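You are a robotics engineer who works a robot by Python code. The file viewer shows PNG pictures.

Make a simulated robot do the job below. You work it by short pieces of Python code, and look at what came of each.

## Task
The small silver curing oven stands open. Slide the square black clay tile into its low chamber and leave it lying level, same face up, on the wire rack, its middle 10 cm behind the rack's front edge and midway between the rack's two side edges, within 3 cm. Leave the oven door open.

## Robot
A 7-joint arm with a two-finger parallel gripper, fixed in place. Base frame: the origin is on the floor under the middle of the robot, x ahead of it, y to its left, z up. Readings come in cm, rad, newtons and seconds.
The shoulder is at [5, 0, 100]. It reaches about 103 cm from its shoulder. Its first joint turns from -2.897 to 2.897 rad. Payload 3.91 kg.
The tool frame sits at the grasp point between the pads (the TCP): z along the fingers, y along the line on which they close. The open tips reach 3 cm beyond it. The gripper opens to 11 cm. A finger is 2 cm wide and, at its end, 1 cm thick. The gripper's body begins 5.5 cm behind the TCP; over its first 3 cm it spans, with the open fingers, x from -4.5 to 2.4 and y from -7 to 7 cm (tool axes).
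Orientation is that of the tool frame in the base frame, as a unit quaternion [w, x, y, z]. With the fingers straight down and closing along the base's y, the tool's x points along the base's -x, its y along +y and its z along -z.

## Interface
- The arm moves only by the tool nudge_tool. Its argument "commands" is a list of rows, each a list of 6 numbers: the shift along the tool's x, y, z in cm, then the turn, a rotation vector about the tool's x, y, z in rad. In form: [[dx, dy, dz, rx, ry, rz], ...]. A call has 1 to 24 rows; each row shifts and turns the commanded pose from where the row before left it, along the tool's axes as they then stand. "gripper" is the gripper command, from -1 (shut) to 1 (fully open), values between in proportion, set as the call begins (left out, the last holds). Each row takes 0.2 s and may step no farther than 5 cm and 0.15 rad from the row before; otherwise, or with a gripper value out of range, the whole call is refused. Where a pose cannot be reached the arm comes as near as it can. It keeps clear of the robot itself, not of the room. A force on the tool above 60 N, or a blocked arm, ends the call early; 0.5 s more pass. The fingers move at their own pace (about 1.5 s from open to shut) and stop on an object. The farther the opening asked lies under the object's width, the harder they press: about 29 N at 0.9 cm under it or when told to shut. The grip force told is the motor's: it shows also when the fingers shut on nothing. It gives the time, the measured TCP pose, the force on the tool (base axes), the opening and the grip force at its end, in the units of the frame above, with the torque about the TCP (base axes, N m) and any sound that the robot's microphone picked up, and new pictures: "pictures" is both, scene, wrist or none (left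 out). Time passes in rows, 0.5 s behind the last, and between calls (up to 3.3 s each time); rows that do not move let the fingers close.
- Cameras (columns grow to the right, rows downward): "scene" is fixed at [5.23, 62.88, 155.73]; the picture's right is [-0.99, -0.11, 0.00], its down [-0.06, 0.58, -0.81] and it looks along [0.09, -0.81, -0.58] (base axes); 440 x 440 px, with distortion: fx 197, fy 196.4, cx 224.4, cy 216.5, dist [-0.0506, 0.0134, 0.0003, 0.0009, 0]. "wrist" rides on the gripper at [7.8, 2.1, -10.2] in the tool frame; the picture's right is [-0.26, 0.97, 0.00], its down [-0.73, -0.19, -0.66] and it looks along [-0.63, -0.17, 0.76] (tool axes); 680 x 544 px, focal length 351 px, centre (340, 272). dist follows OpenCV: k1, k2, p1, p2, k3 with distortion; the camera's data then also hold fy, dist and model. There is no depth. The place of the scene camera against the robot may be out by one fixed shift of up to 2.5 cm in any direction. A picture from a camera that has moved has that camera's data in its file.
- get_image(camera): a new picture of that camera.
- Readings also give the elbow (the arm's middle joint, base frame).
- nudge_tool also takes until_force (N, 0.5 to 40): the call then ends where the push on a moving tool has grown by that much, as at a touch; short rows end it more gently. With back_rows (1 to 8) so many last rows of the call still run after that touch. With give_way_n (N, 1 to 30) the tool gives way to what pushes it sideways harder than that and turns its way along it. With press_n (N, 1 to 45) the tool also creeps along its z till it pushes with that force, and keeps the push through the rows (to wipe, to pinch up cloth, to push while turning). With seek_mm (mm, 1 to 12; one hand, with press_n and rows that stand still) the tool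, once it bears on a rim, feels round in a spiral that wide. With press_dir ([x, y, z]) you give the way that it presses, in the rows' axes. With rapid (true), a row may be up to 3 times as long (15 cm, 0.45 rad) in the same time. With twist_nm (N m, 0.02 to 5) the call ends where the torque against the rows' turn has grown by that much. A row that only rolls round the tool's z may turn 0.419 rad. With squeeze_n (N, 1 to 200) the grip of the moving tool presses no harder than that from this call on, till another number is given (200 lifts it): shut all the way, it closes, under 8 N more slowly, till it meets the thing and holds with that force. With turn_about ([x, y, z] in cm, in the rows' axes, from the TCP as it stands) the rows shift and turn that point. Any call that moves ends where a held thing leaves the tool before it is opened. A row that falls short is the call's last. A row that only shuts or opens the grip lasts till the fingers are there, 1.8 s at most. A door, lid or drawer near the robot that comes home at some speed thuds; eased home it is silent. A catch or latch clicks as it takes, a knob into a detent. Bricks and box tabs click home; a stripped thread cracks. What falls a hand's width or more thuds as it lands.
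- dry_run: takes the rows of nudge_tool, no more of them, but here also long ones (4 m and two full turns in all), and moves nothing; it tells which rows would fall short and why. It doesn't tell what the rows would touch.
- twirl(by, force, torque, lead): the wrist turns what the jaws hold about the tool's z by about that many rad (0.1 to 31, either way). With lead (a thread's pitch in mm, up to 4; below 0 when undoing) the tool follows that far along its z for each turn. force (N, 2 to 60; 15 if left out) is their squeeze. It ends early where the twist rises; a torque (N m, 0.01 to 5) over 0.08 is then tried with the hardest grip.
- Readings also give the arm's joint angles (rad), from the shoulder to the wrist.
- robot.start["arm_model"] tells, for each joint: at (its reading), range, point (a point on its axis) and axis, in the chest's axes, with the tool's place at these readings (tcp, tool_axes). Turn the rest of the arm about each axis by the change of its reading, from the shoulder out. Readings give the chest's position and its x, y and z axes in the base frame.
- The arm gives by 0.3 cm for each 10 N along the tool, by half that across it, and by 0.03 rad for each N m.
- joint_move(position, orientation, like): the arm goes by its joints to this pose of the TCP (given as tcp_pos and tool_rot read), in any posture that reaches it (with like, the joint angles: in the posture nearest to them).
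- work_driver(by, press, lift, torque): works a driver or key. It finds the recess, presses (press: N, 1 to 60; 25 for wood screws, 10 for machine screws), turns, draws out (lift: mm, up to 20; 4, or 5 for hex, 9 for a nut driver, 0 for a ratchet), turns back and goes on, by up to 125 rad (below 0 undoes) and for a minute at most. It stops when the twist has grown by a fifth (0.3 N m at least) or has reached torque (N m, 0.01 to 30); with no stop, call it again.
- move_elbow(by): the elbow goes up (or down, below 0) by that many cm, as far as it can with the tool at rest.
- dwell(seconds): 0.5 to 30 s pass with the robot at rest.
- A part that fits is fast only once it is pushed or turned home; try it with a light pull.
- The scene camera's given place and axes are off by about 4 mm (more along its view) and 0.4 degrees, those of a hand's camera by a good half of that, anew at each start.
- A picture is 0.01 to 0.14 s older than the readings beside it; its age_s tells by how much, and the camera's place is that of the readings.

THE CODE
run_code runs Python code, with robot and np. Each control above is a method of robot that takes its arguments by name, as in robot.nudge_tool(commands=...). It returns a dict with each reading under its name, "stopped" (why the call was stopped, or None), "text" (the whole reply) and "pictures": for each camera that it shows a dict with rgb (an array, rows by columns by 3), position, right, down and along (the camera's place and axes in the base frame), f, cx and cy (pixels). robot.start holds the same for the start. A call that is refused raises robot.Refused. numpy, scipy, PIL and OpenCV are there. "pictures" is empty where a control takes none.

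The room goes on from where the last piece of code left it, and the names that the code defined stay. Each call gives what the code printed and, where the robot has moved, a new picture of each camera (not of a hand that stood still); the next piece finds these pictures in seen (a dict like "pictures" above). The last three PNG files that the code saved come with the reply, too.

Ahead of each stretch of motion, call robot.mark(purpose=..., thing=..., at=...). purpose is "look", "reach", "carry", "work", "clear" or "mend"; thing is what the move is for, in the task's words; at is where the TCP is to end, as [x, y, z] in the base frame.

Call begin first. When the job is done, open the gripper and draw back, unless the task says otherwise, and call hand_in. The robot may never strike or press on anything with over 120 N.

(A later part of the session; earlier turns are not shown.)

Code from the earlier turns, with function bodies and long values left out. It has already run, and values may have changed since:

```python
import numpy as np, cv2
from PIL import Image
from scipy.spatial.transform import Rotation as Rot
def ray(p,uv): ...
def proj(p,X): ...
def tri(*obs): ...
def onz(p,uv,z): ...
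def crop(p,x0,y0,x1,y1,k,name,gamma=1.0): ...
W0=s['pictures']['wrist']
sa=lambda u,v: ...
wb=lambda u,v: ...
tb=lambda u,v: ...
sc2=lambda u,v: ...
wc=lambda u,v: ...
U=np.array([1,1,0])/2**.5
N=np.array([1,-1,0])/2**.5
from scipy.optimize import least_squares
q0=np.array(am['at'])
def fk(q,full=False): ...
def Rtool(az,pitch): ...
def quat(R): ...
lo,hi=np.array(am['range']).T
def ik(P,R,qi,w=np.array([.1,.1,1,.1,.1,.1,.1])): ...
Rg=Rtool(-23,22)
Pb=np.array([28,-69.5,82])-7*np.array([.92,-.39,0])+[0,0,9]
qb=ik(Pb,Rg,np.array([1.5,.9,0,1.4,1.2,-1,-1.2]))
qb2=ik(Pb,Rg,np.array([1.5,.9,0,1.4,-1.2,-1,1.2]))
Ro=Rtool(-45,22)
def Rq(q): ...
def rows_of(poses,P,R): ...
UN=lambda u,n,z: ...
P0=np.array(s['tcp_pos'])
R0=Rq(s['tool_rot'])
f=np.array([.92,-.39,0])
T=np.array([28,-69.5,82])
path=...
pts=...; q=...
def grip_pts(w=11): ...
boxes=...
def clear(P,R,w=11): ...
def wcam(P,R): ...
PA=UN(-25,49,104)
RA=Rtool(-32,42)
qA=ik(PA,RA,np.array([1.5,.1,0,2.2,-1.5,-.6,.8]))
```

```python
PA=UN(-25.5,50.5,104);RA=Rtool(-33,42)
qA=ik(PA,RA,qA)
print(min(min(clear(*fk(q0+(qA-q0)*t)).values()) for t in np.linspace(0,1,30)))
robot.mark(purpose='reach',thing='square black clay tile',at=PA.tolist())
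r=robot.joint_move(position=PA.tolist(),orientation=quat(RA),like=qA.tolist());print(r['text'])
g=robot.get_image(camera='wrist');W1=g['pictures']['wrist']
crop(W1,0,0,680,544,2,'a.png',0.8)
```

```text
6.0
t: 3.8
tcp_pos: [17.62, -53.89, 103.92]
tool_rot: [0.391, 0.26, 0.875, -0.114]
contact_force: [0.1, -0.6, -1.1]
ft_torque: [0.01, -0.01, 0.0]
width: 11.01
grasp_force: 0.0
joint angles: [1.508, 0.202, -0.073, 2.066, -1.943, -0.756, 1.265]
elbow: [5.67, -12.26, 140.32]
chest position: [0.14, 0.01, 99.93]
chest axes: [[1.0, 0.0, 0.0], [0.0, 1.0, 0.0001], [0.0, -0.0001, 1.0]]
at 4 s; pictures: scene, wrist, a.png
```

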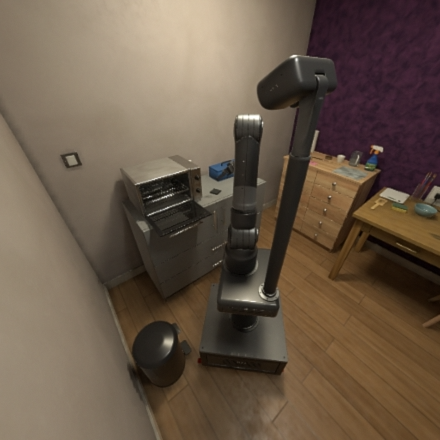

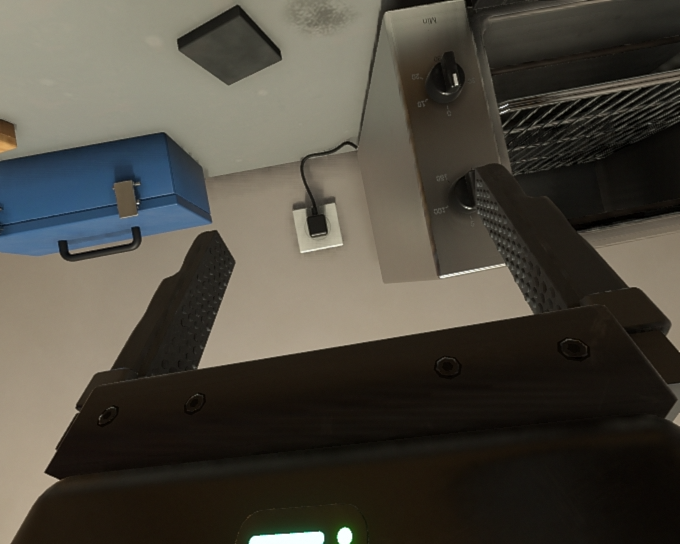

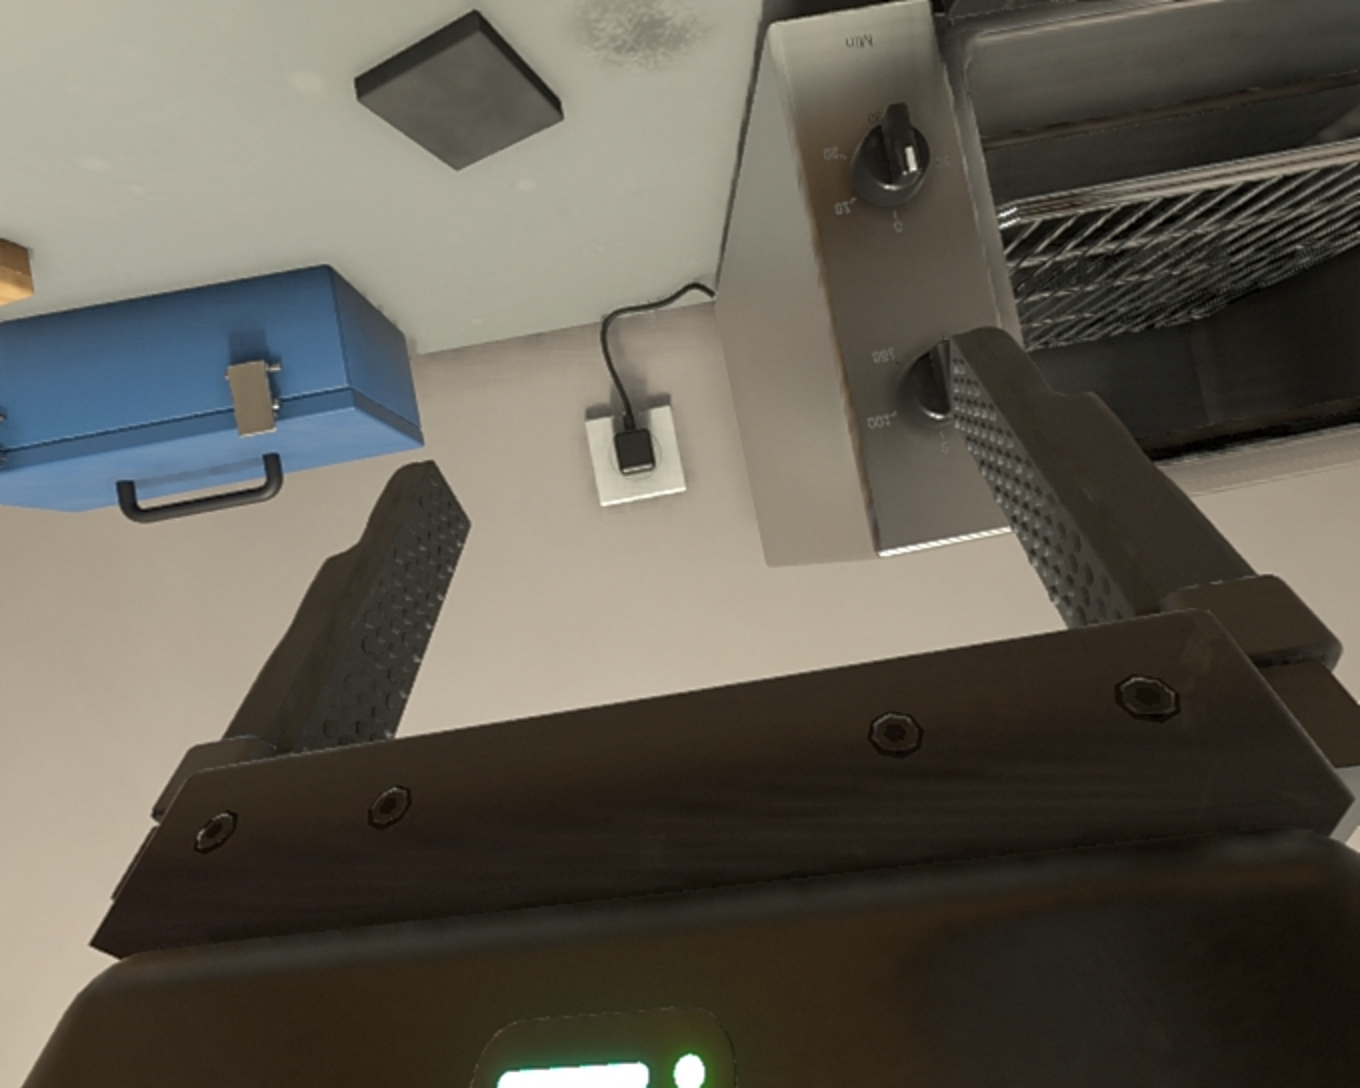

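```python
def avg(cam,n=5):
    ps=[robot.get_image(camera=cam)['pictures'][cam] for i in range(n)]
    p=dict(ps[-1]);p['rgb']=np.mean([x['rgb'].astype(float) for x in ps],0).round().astype(np.uint8);return p
W1=avg('wrist')
crop(W1,170,0,290,100,8,'a.png',0.7)
crop(W1,460,0,680,280,4,'b.png',0.5)
```

```text
at 4 s; pictures: a.png, b.png
```

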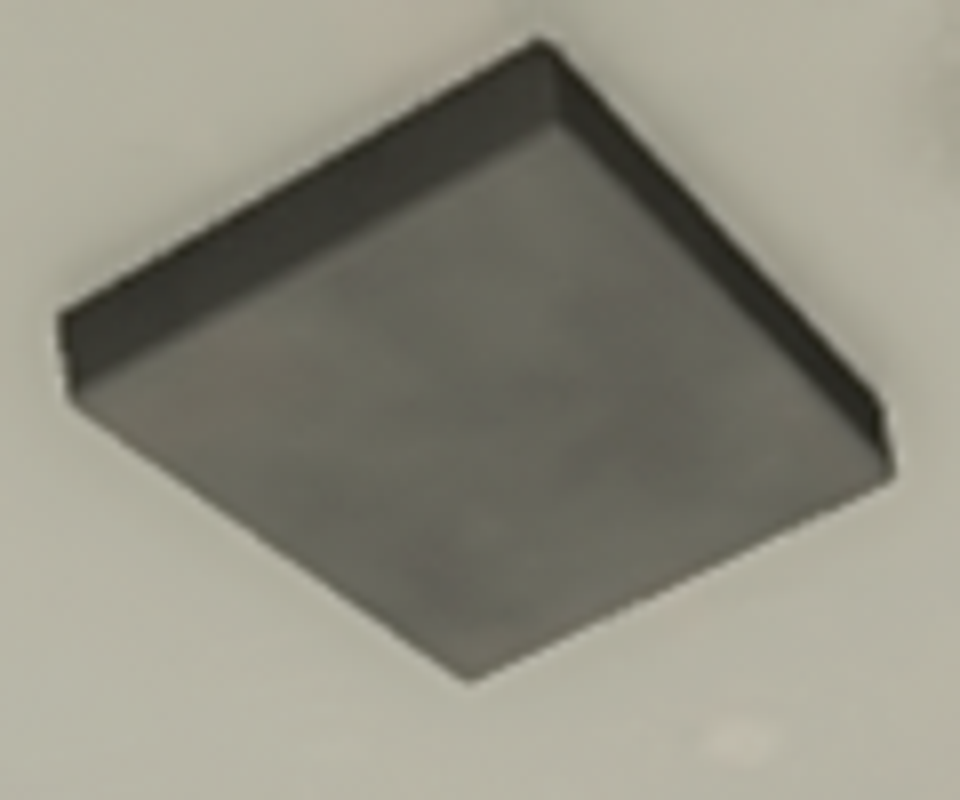

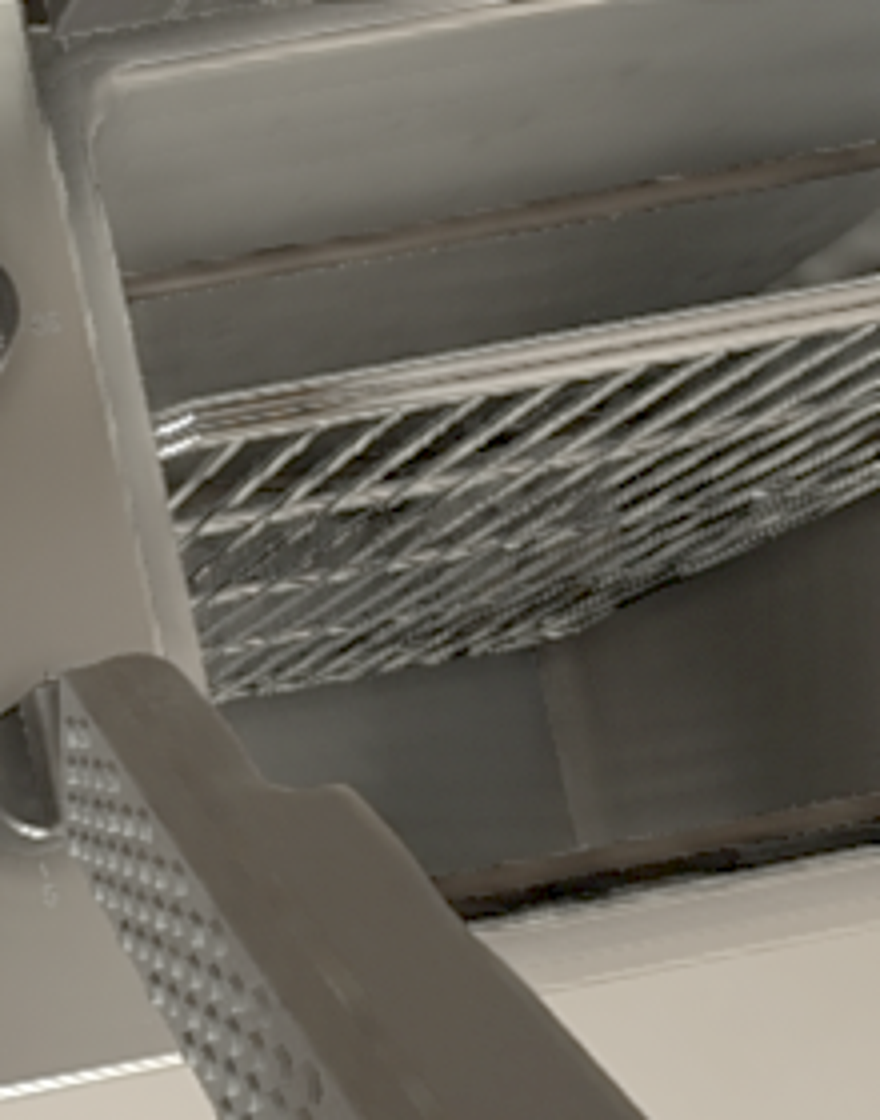

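```python
ta=lambda u,v:(170+u/8-0.5,v/8-0.5)
ob=lambda u,v:(460+u/4-0.5,v/4-0.5)
def un(X): return np.array([X@U,X@N,X[2]])
for off in (0,0.5):
  o=np.array([off,off]);print('off',off)
  for n,a,b in [('nearL top',(283,300),(556,120)),('farL top',(457,738),(897,476)),('farR top',(25,685),(468,688)),('nearL bot',(322,283),(543,34)),('farL bot',(495,714),(882,400))]:
    print(n,*tri((W0,tb(*a)+o),(W1,ta(*b)+o)))
  for n,a,b in [('top R',(22,559),(880,556)),('top back R',(38,862),(767,567)),('bot R',(277,322),(770,24)),('spot',(70,357),(525,185)),('Min',(323,352),(859,41))]:
    X,e=tri((W0,wb(*a)+o),(W1,wb(*b)+o));print(n,un(X),e)
def line2(*obs):
    A=[];b=[]
    for p,uv in obs:
        o,d=ray(p,uv);o=un(o)[1:];d=un(d)[1:];d/=np.linalg.norm(d);n=np.array([-d[1],d[0]]);A.append(n);b.append(n@o)
    return np.linalg.lstsq(np.array(A),np.array(b),rcond=None)[0]
print('rack front top',line2((W0,wc(700,487)),(W1,ob(600,362))))
print('rack front low',line2((W0,wc(700,478)),(W1,ob(600,335))))
print('cross1',line2((W0,wc(640,603)),(W1,ob(400,492))))
print('cross2',line2((W0,wc(530,686)),(W1,ob(400,565))))
print('floor lip',line2((W0,wc(500,226)),(W1,ob(300,38))))
for n,uv in [('rod low edge',(700,824)),('rod up',(700,852)),('opening top',(700,878)),('oven top',(700,958))]:
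    o,d=ray(W1,ob(*uv));o=un(o);d=un(d);print(n,[o+d*(nn-o[1])/d[1] for nn in (65,72,78,86)])
for n,uv in [('opening top',(450,706)),('oven top edge',(400,740))]:
    o,d=ray(W0,wc(*uv));o=un(o);d=un(d);print(n,[o+d*(nn-o[1])/d[1] for nn in (63,64,65,66)])
```

```text
off 0
nearL top [ 26.24 -67.25  81.23] [0.18, 0.18]
farL top [ 32.54 -69.72  81.43] [0.15, 0.15]
farR top [ 29.9  -75.81  81.61] [0.19, 0.19]
nearL bot [ 26.24 -67.2   80.35] [0.16, 0.16]
farL bot [ 32.54 -69.71  80.42] [0.16, 0.16]
top R [-16.57  67.58 106.03] [0.15, 0.15]
top back R [-16.57  98.88 106.14] [0.24, 0.24]
bot R [-16.45  67.84  81.82] [0.09, 0.09]
spot [-29.38  78.98  80.5 ] [0.16, 0.16]
Min [-12.89  67.28  83.66] [0.11, 0.11]
off 0.5
nearL top [ 26.3  -67.26  81.23] [0.19, 0.19]
farL top [ 32.61 -69.72  81.44] [0.16, 0.16]
farR top [ 29.97 -75.81  81.63] [0.21, 0.21]
nearL bot [ 26.3  -67.22  80.34] [0.18, 0.18]
farL bot [ 32.62 -69.71  80.43] [0.18, 0.18]
top R [-16.52  67.58 106.07] [0.17, 0.17]
top back R [-16.49  98.83 106.22] [0.26, 0.26]
bot R [-16.39  67.89  81.82] [0.1, 0.1]
spot [-29.33  79.03  80.52] [0.18, 0.18]
Min [-12.82  67.33  83.66] [0.12, 0.12]
rack front top [69.33 91.97]
rack front low [69.63 91.21]
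cross1 [76.12 91.84]
cross2 [82.76 92.  ]
floor lip [68.64 83.46]
rod low edge [array([ -0.64,  65.  , 103.45]), array([  5.89,  72.  , 103.06]), array([ 11.5 ,  78.  , 102.72]), array([ 18.97,  86.  , 102.26])]
rod up [array([ -0.77,  65.  , 104.01]), array([  5.73,  72.  , 103.75]), array([ 11.3 ,  78.  , 103.54]), array([ 18.73,  86.  , 103.25])]
opening top [array([ -0.9 ,  65.  , 104.52]), array([  5.58,  72.  , 104.4 ]), array([ 11.12,  78.  , 104.3 ]), array([ 18.52,  86.  , 104.16])]
oven top [array([ -1.27,  65.  , 106.11]), array([  5.1 ,  72.  , 106.39]), array([ 10.57,  78.  , 106.63]), array([ 17.85,  86.  , 106.96])]
opening top [array([  2.47,  63.  , 108.53]), array([  2.67,  64.  , 107.8 ]), array([  2.86,  65.  , 107.07]), array([  3.06,  66.  , 106.34])]
oven top edge [array([  1.64,  63.  , 109.72]), array([  1.8 ,  64.  , 109.04]), array([  1.96,  65.  , 108.35]), array([  2.13,  66.  , 107.67])]
at 4 s; pictures: none, as the robot has not moved
```

```python
def corners(x):
    cx,cy,z,az,L,h=x;f=np.array([np.cos(az),np.sin(az),0]);l=np.array([-f[1],f[0],0]);c=np.array([cx,cy,z])
    return {a+b+t:c+sa_*L/2*f+sb*L/2*l+[0,0,h*(t=='t')] for a,sa_ in(('n',-1),('f',1)) for b,sb in(('L',1),('R',-1)) for t in 'tb'}
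obs=[(W0,k,tb(*v)) for k,v in dict(nLt=(283,300),fLt=(457,738),fRt=(25,685),nLb=(322,283),fLb=(495,714)).items()]+[(W1,k,ta(*v)) for k,v in dict(nLt=(556,120),fLt=(897,476),fRt=(468,688),nLb=(543,34),fLb=(882,400),nRt=(70,402),nRb=(57,316)).items()]
def fit(obs):
    r=least_squares(lambda x:np.concatenate([proj(p,corners(x)[k])[0]-np.array(uv)-0.5 for p,k,uv in obs]),[28,-71.5,80.4,-.4,6.7,1]);return r.x,r.fun
x,e=fit(obs);print(x,np.degrees(x[3]),e)
for X,uv in [((1,-5.5,3),(433,461)),((-1,-5.5,3),(471,523)),((1,5.5,3),(951,337)),((-1,5.5,3),(951,420))]:
    print(proj(W0,P0+R0@np.array(X))[0]*2,uv)
print('rack corners',un(onz(W0,wc(170,350),92)),un(onz(W0,wc(1026,630),92)),un(onz(W0,wc(220,283),91.5)),un(onz(W0,wc(1000,595),91.5)))
print('edge',[un(onz(W0,wb(*q),80.4)) for q in [(0,17),(205,125),(430,245),(908,497)]])
print('door',un(onz(W0,wb(507,30),83)),un(onz(W0,wb(968,327),83)))
for uv in [(168,5),(330,92)]:
    o,d=ray(W0,wb(*uv));o=un(o);d=un(d);print('handle',o+d*(55-o[1])/d[1])
TH=18;az=np.degrees(x[3]);Rg=Rtool(az,TH);f=np.array([np.cos(x[3]),np.sin(x[3]),0]);T=x[:3].copy()
tipc=np.array([1,0,3.])
Pg=T-0.7*f+[0,0,0.2]-Rg@tipc
Pb=Pg-2.5*f+[0,0,5.5]
print(Pg,Pb,un(wcam(Pg,Rg)['position']),un(wcam(Pb,Rg)['position']))
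print(proj(wcam(Pb,Rg),np.array(list(corners(x).values()))))
```

```text
[ 28.24 -71.73  80.41  -0.38   6.87   0.97] -21.628949846301943 [-2.57  0.93 -1.08  1.04 -1.61  1.83 -2.23  0.84 -1.46  1.19  1.26 -0.56  0.8  -1.41  0.35 -1.68  0.7  -0.98  0.84 -1.12  0.29 -0.86 -0.03 -0.45]
[434.99 438.44] (433, 461)
[475.21 507.6 ] (471, 523)
[949.11 313.04] (951, 337)
[950.64 401.55] (951, 420)
rack corners [-7.27 72.34 92.  ] [24.56 69.92 92.  ] [-6.59 69.3  91.5 ] [22.9  69.19 91.5 ]
edge [array([-32.65,  58.21,  80.4 ]), array([-22.53,  58.21,  80.4 ]), array([-9.13, 58.29, 80.4 ]), array([31.6 , 58.31, 80.4 ])]
door [-8.51 44.69 83.  ] [23.56 44.5  83.  ]
handle [-27.47  55.    74.93]
handle [-18.45  55.    74.05]
[ 25.23 -70.54  82.48] [ 22.9  -69.62  87.98] [-35.1   55.86  78.33] [-36.1   53.57  83.83]
[[399.77  31.8 ]
 [394.39  -1.94]
 [217.63  88.89]
 [207.63  59.82]
 [389.8   61.96]
 [386.1   40.65]
 [267.08  98.8 ]
 [261.31  79.48]]
at 4 s; pictures: none, as the robot has not moved
```

```python
def on_tool_y(uv,y):
    o,d=ray(W0,uv);o=R0.T@(o-P0);d=R0.T@d;return o+d*(y-o[1])/d[1]
print(R0.T@(W0['position']-P0), Rq(r['tool_rot']).T@(W1['position']-r['tcp_pos']))
for uv,y in [((433,461),-5.5),((471,523),-5.5),((283,750),-5.5),((395,735),-5.5),((951,337),5.5),((951,420),5.5),((1138,615),5.5),((1070,625),5.5)]:
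    print(on_tool_y(np.array(uv)/2,y))
for uv,y in [((190,775),-7.3),((90,945),-7.3),((1215,612),7.3),((1355,795),7.3),((125,958),-7),((1310,830),7)]:
    print(on_tool_y(np.array(uv)/2,y))
```

```text
[  7.69   1.89 -10.22] [  7.74   2.14 -10.23]
[ 0.78 -5.5   2.43]
[-1.04 -5.5   2.47]
[ 1.   -5.5  -4.84]
[-1.03 -5.5  -3.29]
[0.54 5.5  2.9 ]
[-1.47  5.5   3.  ]
[ 0.52  5.5  -4.58]
[-1.33  5.5  -3.1 ]
[ 0.69 -7.3  -4.76]
[ 0.7  -7.3  -7.02]
[-1.2   7.3  -3.38]
[-1.28  7.3  -6.13]
[ 0.42 -7.   -7.09]
[-1.93  7.   -6.18]
at 4 s; pictures: none, as the robot has not moved
```

```python
from scipy.interpolate import CubicSpline, PchipInterpolator
def path_poses(keys,n,ease=True):
    # keys: (P, az, pitch)
    K=np.array([np.r_[p,a,t] for p,a,t in keys]);d=np.r_[0,np.cumsum(np.linalg.norm(np.diff(K[:,:3],axis=0),axis=1))]
    sp=CubicSpline(d,K,bc_type='natural');u=np.arange(1,n+1)/n
    if ease: u=0.4*u+0.6*(3*u**2-2*u**3)
    return [(v[:3],Rtool(v[3],v[4])) for v in sp(u*d[-1])]
Pb=Pg-3*f+[0,0,5.3]
ps=path_poses([(PA,-33,42),(Pb,az,TH)],9)
print([min(clear(p,r_).values()) for p,r_ in ps])
rows=rows_of(ps,PA,RA)
robot.mark(purpose='reach',thing='square black clay tile',at=Pg.tolist())
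r=robot.nudge_tool(commands=rows,gripper=0.65);print(r['text']);print(Pb,quat(Rg))
W2=avg('wrist');crop(W2,190,0,430,130,5,'a.png',0.7)
print({k:(proj(W2,v)[0]-[190,0])*5 for k,v in corners(x).items()})
```

```text
[8.2, 7.7, 7.4, 7.3, 7.2, 7.7, 5.7, 3.6, 2.4]
t: 6.0
tcp_pos: [22.51, -69.56, 87.84]
tool_rot: [0.577, 0.15, 0.795, -0.108]
contact_force: [-0.5, -0.7, -0.1]
ft_torque: [0.0, -0.05, -0.01]
width: 9.1
grasp_force: 0.0
joint angles: [1.641, 0.885, 0.082, 1.607, -1.522, -1.058, 0.686]
elbow: [2.71, -34.95, 123.7]
joints allow a turn about the tool's z of: [2.269, -3.665]
chest position: [0.14, 0.01, 99.93]
chest axes: [[1.0, 0.0, 0.0], [0.0, 1.0, 0.0001], [0.0, -0.0001, 1.0]]
[ 22.44 -69.43  87.78] [0.577346115848611, 0.15179542891256664, 0.7946487557082837, -0.11028583466179422]
{'nLt': array([1050.34,  208.04]), 'nLb': array([1024.32,   47.48]), 'nRt': array([170.55, 480.32]), 'nRb': array([122.93, 341.  ]), 'fLt': array([998.69, 338.42]), 'fLb': array([980.55, 235.23]), 'fRt': array([399.59, 517.25]), 'fRb': array([371.49, 423.4 ])}
at 6 s; pictures: scene, wrist, a.png
```

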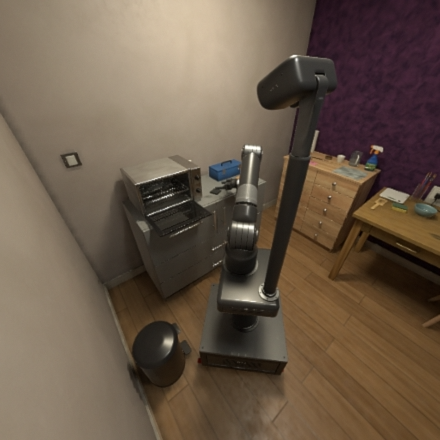

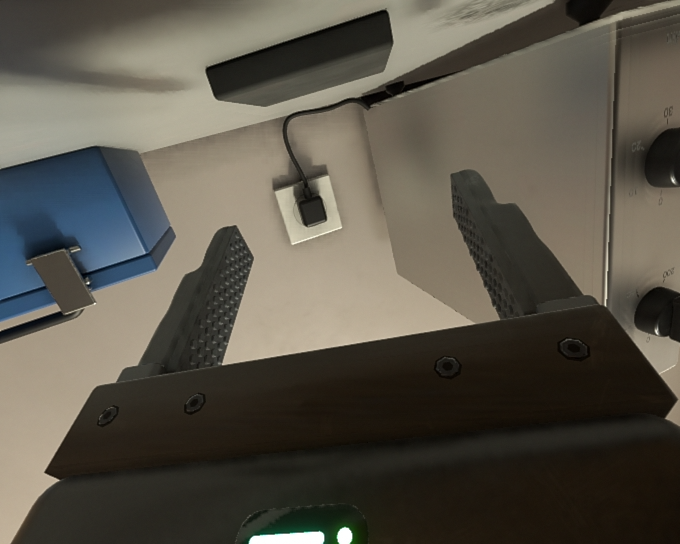

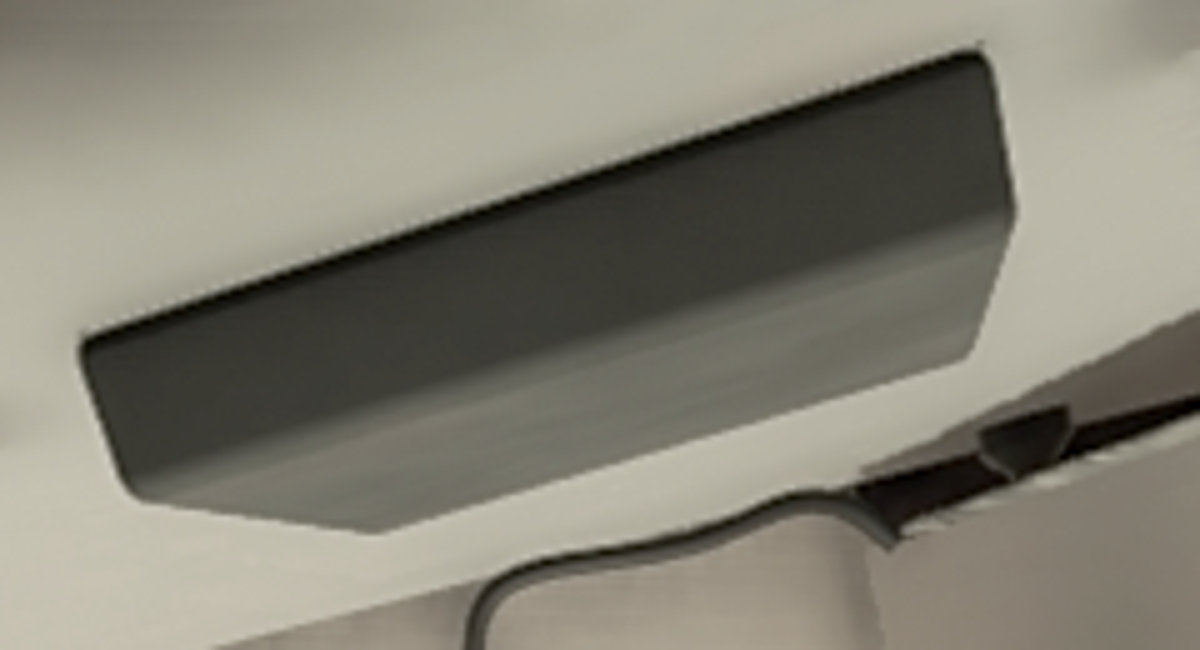

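```python
t2=lambda u,v:(190+u/5-0.5,v/5-0.5)
obs2=obs+[(W2,k,t2(*v)) for k,v in dict(nLt=(1017,208),nLb=(988,40),nRt=(130,492),nRb=(76,338),fLt=(970,356),fRt=(378,537)).items()]
W0['R']=R0;W1['R']=RA;W2['R']=Rg
print(Rq(r['tool_rot']).T@(W2['position']-r['tcp_pos']))
def adj(p,c):
    q=dict(p);R=p['R'];D=Rot.from_rotvec(R@c[3:6]).as_matrix()
    q['position']=p['position']+R@c[:3]
    for k in('right','down','along'):q[k]=D@p[k]
    return q
def res(v):
    c=v[6:12];out=[]
    sh={id(W0):v[12:15],id(W1):v[15:18],id(W2):v[18:21]}
    for p,k,uv in obs2: out.append((proj(adj(p,c),corners(v[:6])[k]+sh[id(p)])[0]-np.array(uv)-0.5)/0.6)
    out+= [c[:3]/0.2,c[3:]/0.004,v[12:]/0.08]
    return np.concatenate(out)
ft=least_squares(res,np.r_[x,np.zeros(15)]);x2=ft.x[:6];cal=ft.x[6:12]
print(x2,np.degrees(x2[3]),cal[:3],np.degrees(cal[3:]),ft.x[12:],np.abs(ft.fun).max())
S2=avg('scene');crop(S2,190,160,270,210,14,'a.png',0.6)
```

```text
[  7.81   1.98 -10.21]
[ 27.7  -71.91  80.32  -0.39   6.83   1.04] -22.1904253255616 [-0.1 -0.1 -0.1] [0.22 0.59 0.22] [-0.03 -0.    0.    0.07  0.07 -0.03 -0.04 -0.07  0.03] 2.5577922917579263
at 6 s; pictures: a.png
```

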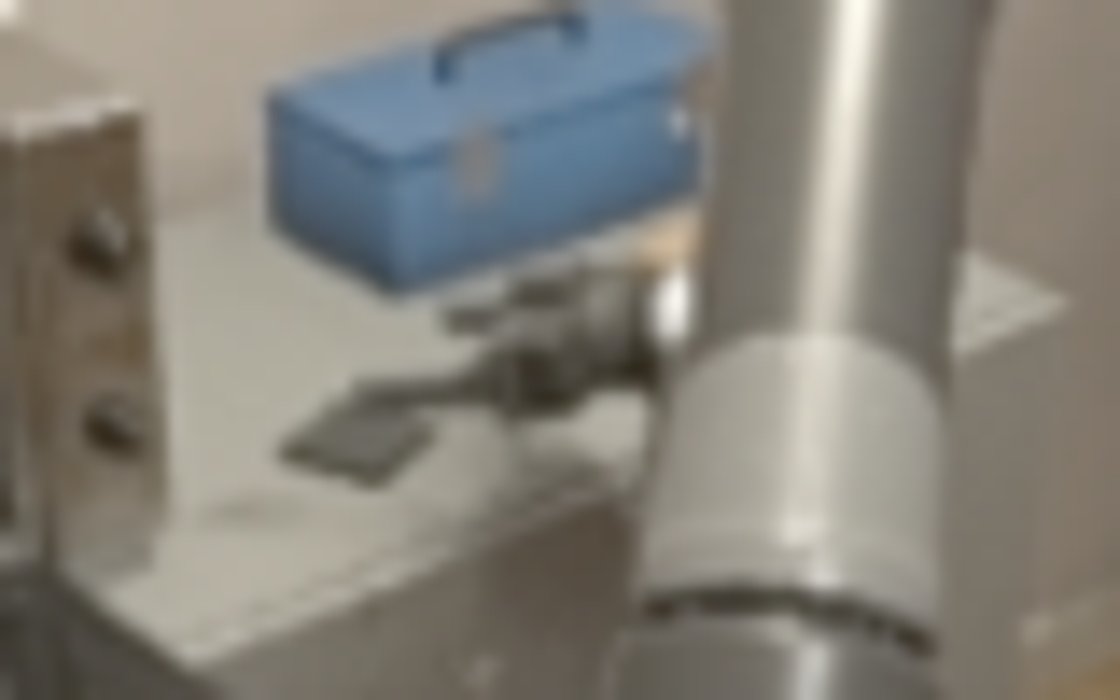

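```python
Pc,Rc=Pb.copy(),Rg.copy();az_old=az
az=-22.2;Rg=Rtool(az,TH);f=np.array([np.cos(np.radians(az)),np.sin(np.radians(az)),0]);T=np.array([27.8,-71.9,80.34])
Pg=T-0.7*f+[0,0,0.1]-Rg@tipc
ps=path_poses([(Pc,az_old,TH),(Pg-0.4*f+[0,0,1.8],az,TH),(Pg,az,TH)],10)
robot.mark(purpose='reach',thing='square black clay tile',at=Pg.tolist())
r=robot.nudge_tool(commands=rows_of(ps,Pc,Rc),until_force=4);print(r['text']);print(Pg)
```

```text
t: 8.9
tcp_pos: [24.69, -70.63, 82.23]
tool_rot: [0.576, 0.154, 0.795, -0.111]
contact_force: [0.1, -1.2, 0.7]
ft_torque: [0.01, 0.0, 0.02]
width: 9.1
grasp_force: 0.0
joint angles: [1.62, 1.002, 0.108, 1.541, -1.477, -1.018, 0.62]
elbow: [3.47, -37.39, 119.12]
joints allow a turn about the tool's z of: [2.269, -3.665]
chest position: [0.14, 0.01, 99.93]
chest axes: [[1.0, 0.0, 0.0], [0.0, 1.0, 0.0001], [0.0, -0.0001, 1.0]]
[ 24.8  -70.67  82.32]
at 9 s; pictures: scene, wrist
```

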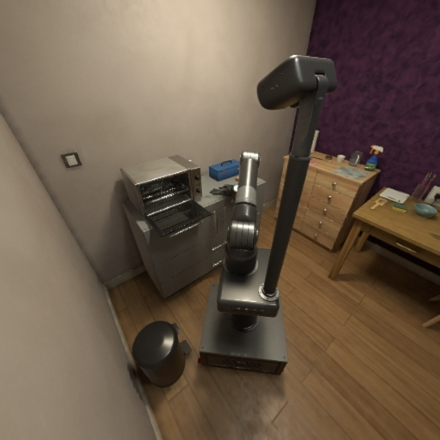

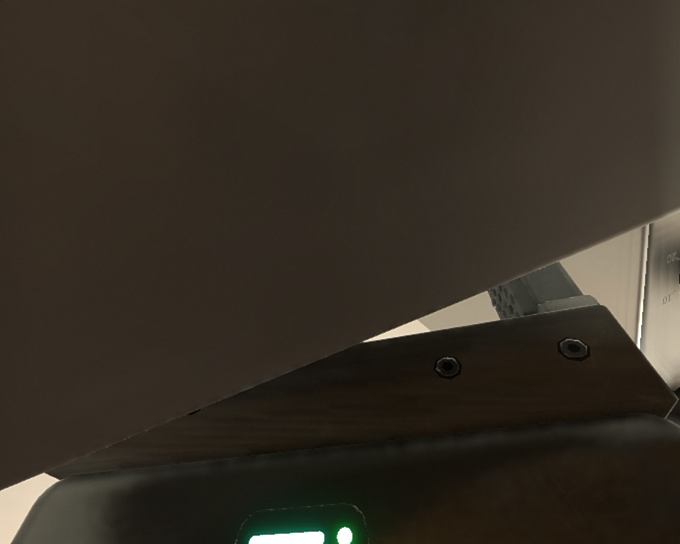

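```python
r=robot.nudge_tool(commands=[[0]*6]*3,gripper=-1,squeeze_n=18);print(r['text'])
S3=avg('scene');crop(S3,190,160,270,210,14,'a.png',0.6)
```

```text
t: 10.7
tcp_pos: [24.7, -70.65, 82.25]
tool_rot: [0.576, 0.154, 0.795, -0.111]
contact_force: [0.1, 0.0, 0.2]
mean force: [-0.06, 0.05, 0.2]
ft_torque: [-0.01, 0.03, 0.0]
width: 6.97
grasp_force: 16.6
joint angles: [1.618, 1.002, 0.108, 1.541, -1.477, -1.016, 0.623]
elbow: [3.47, -37.39, 119.12]
joints allow a turn about the tool's z of: [2.269, -3.665]
chest position: [0.14, 0.01, 99.93]
chest axes: [[1.0, 0.0, 0.0], [0.0, 1.0, 0.0001], [0.0, -0.0001, 1.0]]
at 11 s; pictures: scene, wrist, a.png
```

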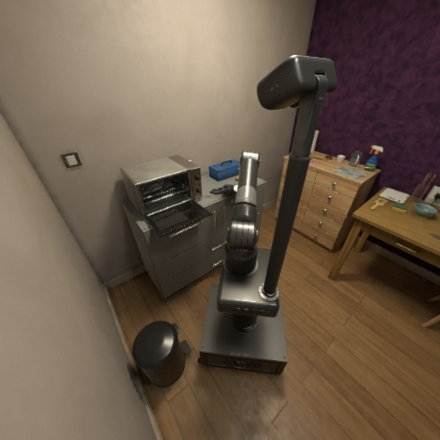

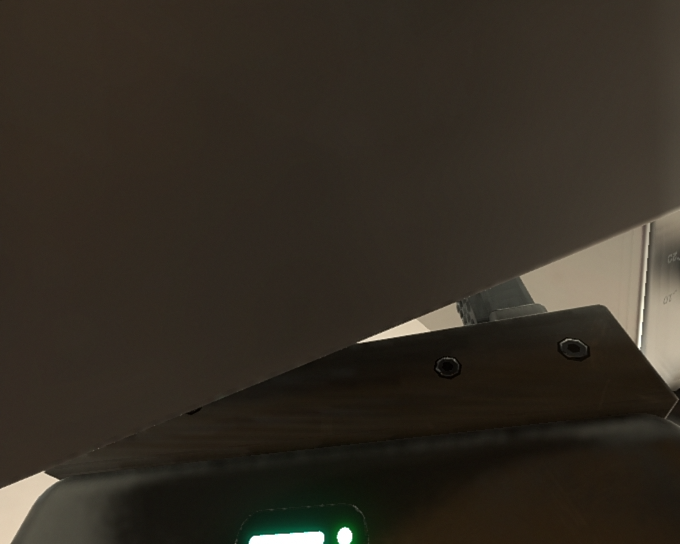

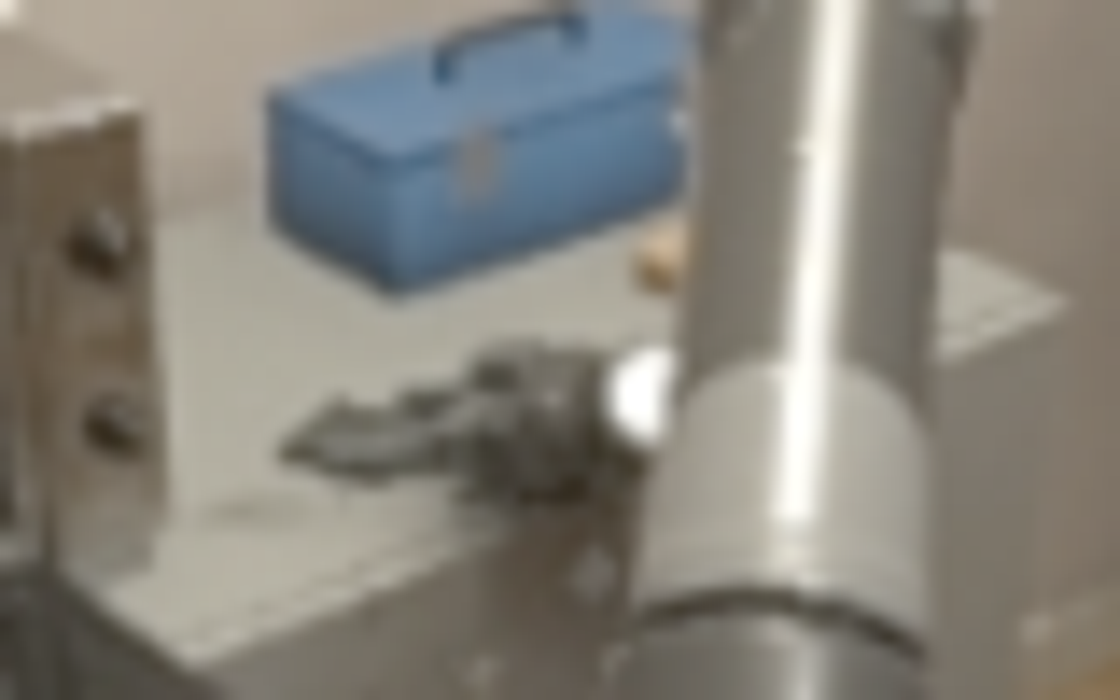

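```python
boxes={'oven':([-17,67,80],[27,99,106.5]),'knobs':([-15,64,86],[-10,68,102]),'door':([-9,44,80],[25,68,84]),'counter':([-90,57.9,0],[32,100,80.4])}
Pgm=np.array(r['tcp_pos']);print(un(Pg))
P1=UN(-29,57.5,91.5)
ps=path_poses([(Pg,az,TH),(Pg-0.8*f+[0,0,2.5],az,TH),(P1,-24,TH)],10)
for p,r_ in ps: print(un(p),clear(p,r_,7))
robot.mark(purpose='carry',thing='square black clay tile',at=P1.tolist())
r=robot.nudge_tool(commands=rows_of(ps,Pg,Rg));print(r['text']);print(P1)
W3=avg('wrist');crop(W3,0,0,680,544,2,'a.png',0.6)
```

```text
[-32.44  67.51  82.32]
[-32.57  67.31  83.14] {'oven': 10.0, 'knobs': 12.3, 'door': 18.0, 'counter': 0.4}
[-32.72  66.96  84.33] {'oven': 10.2, 'knobs': 12.3, 'door': 18.2, 'counter': 1.0}
[-32.75  66.34  85.69] {'oven': 10.2, 'knobs': 12.2, 'door': 18.3, 'counter': 2.4}
[-32.54  65.37  87.  ] {'oven': 10.0, 'knobs': 12.0, 'door': 18.2, 'counter': 3.5}
[-32.1   64.07  88.18] {'oven': 9.7, 'knobs': 11.5, 'door': 17.9, 'counter': 4.9}
[-31.46  62.56  89.18] {'oven': 9.5, 'knobs': 10.9, 'door': 17.5, 'counter': 6.6}
[-30.73  60.99  90.01] {'oven': 9.5, 'knobs': 10.3, 'door': 16.9, 'counter': 7.7}
[-30.01  59.52  90.67] {'oven': 9.8, 'knobs': 10.0, 'door': 16.4, 'counter': 8.4}
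[-29.41  58.31  91.17] {'oven': 10.1, 'knobs': 9.9, 'door': 16.0, 'counter': 8.9}
[-29.   57.5  91.5] {'oven': 10.5, 'knobs': 10.0, 'door': 15.7, 'counter': 9.2}
t: 12.6
tcp_pos: [21.4, -64.52, 90.21]
tool_rot: [0.575, 0.163, 0.793, -0.118]
contact_force: [0.3, -0.4, 0.4]
ft_torque: [0.02, 0.01, -0.01]
width: 5.67
grasp_force: 0.0
joint angles: [1.682, 0.757, 0.108, 1.81, -1.47, -1.042, 0.597]
elbow: [1.72, -31.42, 127.78]
joints allow a turn about the tool's z of: [2.269, -3.665]
chest position: [0.14, 0.01, 99.93]
chest axes: [[1.0, 0.0, 0.0], [0.0, 1.0, 0.0001], [0.0, -0.0001, 1.0]]
stopped in row 8: the held thing left the tool; the commanded pose is now the measured one
[ 20.15 -61.16  91.5 ]
at 13 s; pictures: scene, wrist, a.png
```

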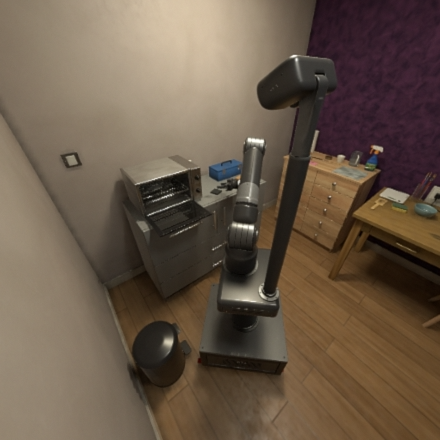

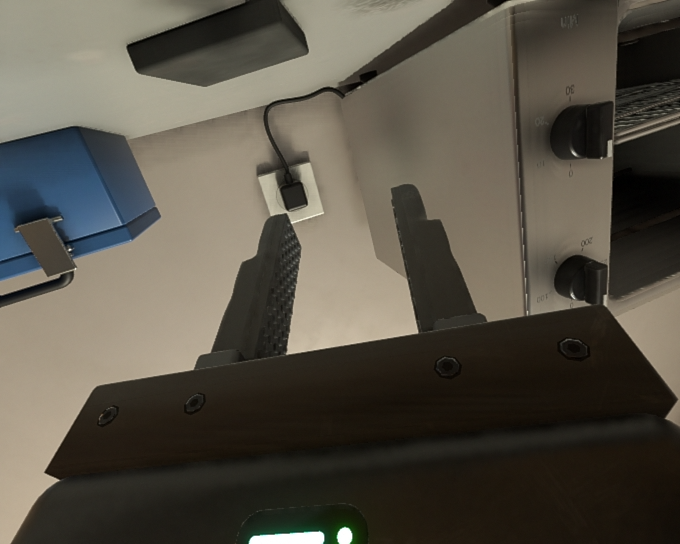

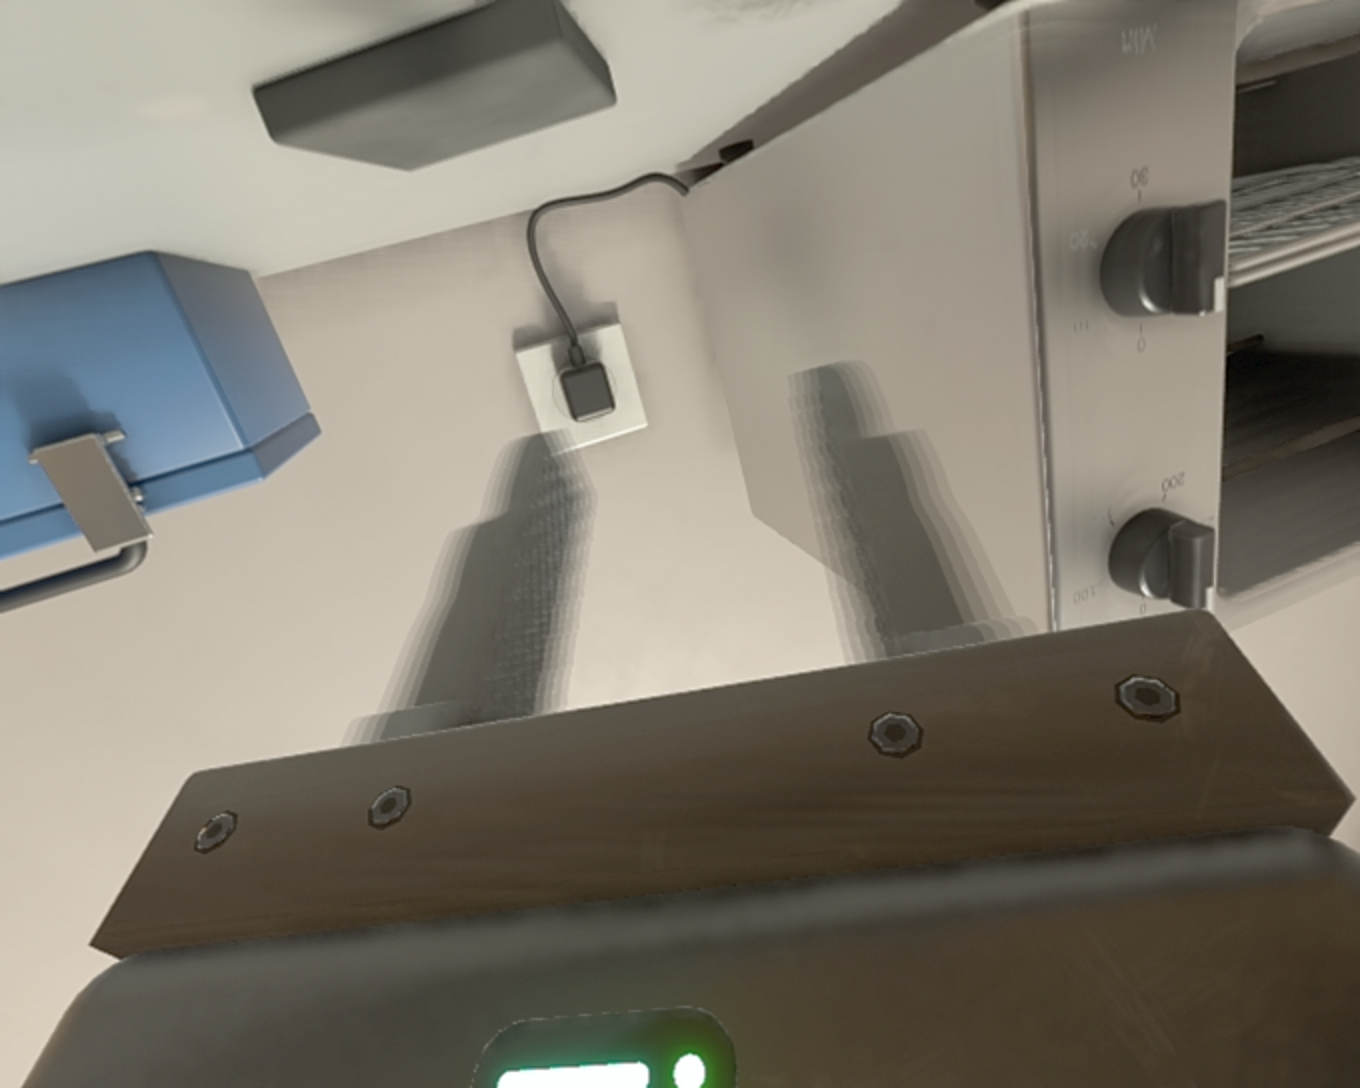

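```python
g=robot.get_image(camera='wrist');print(g['text'])
W3=avg('wrist',8);W3['R']=Rq(r['tool_rot'])
crop(W3,110,0,330,110,6,'a.png',0.7)
S3=avg('scene');crop(S3,190,160,270,210,14,'b.png',0.6)
```

```text
taken
at 14 s; pictures: a.png, b.png
```

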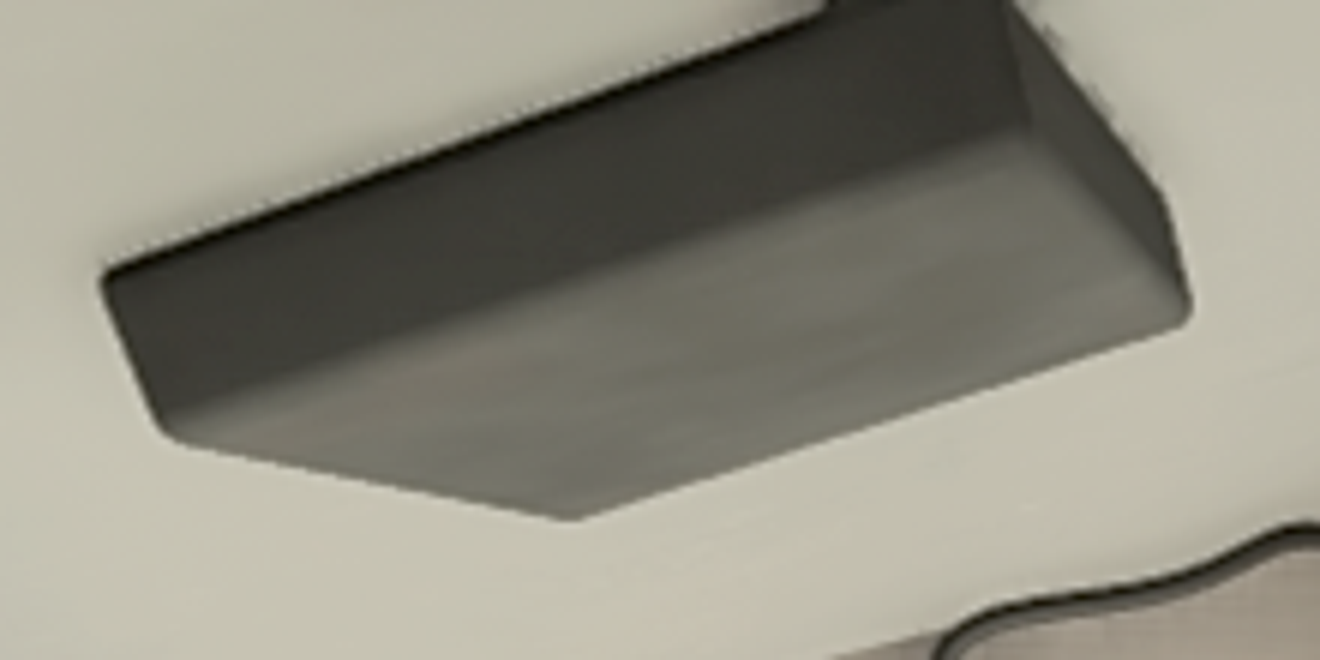

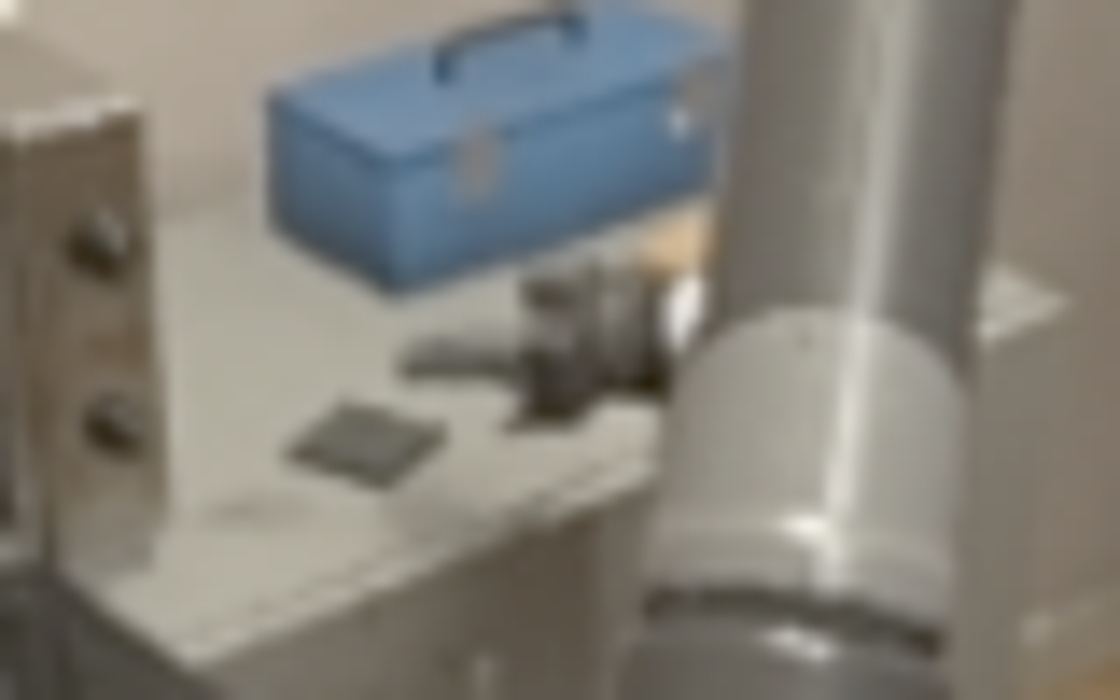

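```python
t3=lambda u,v:(110+u/6-0.5,v/6-0.5)
o3={k:t3(*v) for k,v in dict(nLt=(1033,130),nRt=(165,438),nRb=(97,277),fLt=(1197,322),fRt=(572,524),fLb=(1163,195)).items()}
for c in (np.zeros(6),cal):
    ft=least_squares(lambda v:np.concatenate([proj(adj(W3,c),corners(np.r_[v,x2[4:]])[k])[0]-np.array(uv)-0.5 for k,uv in o3.items()]),x2[:4]);print(ft.x,np.degrees(ft.x[3]),ft.fun)
x3=ft.x
def rect(p,pts):
    H=cv2.getPerspectiveTransform(np.float32(pts),np.float32([[0,400],[400,400],[400,0],[0,0]]))
    im=cv2.warpPerspective(p['rgb'].astype(np.float32).mean(2),H,(400,400),flags=cv2.INTER_CUBIC)
    c=im[50:350,50:350];return np.clip(128+(im-c.mean())/c.std()*35,0,255).astype(np.uint8)
A=rect(W1,[ta(556,120),ta(70,402),ta(468,688),ta(897,476)]);B=rect(W3,[o3[k] for k in('nLt','nRt','fRt','fLt')])
Image.fromarray(np.hstack([A,B])).save('a.png')
W3b=avg('wrist',4);crop(W3b,230,160,450,380,5,'b.png',0.5)
# counter edge as seen from the grasp pose
Wg=wcam(Pgm,Rg)
for uv in [(0,489),(360,343),(680,209)]:
    o,d=ray(Wg,uv);o=un(o);d=un(d);print(o,[o+d*(nn-o[1])/d[1] for nn in (57.9,58.2)])
```

```text
[ 27.23 -71.75  80.5   -0.41] -23.218778084276792 [ 0.25  1.84 -0.23 -0.23 -0.01 -0.11  0.01 -0.96 -0.71 -1.12  0.62 -0.17]
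[ 27.05 -71.9   80.4   -0.41] -23.43890415894834 [-0.23  0.95 -0.27 -0.66  0.08 -0.43  0.11 -0.3  -0.27 -0.24  0.72  0.6 ]
[-35.44  55.54  78.09] [array([-37.52,  57.9 ,  79.68]), array([-37.79,  58.2 ,  79.88])]
[-35.44  55.54  78.09] [array([-34.92,  57.9 ,  79.69]), array([-34.85,  58.2 ,  79.9 ])]
[-35.44  55.54  78.09] [array([-31.38,  57.9 ,  79.67]), array([-30.86,  58.2 ,  79.87])]
at 14 s; pictures: a.png, b.png
```

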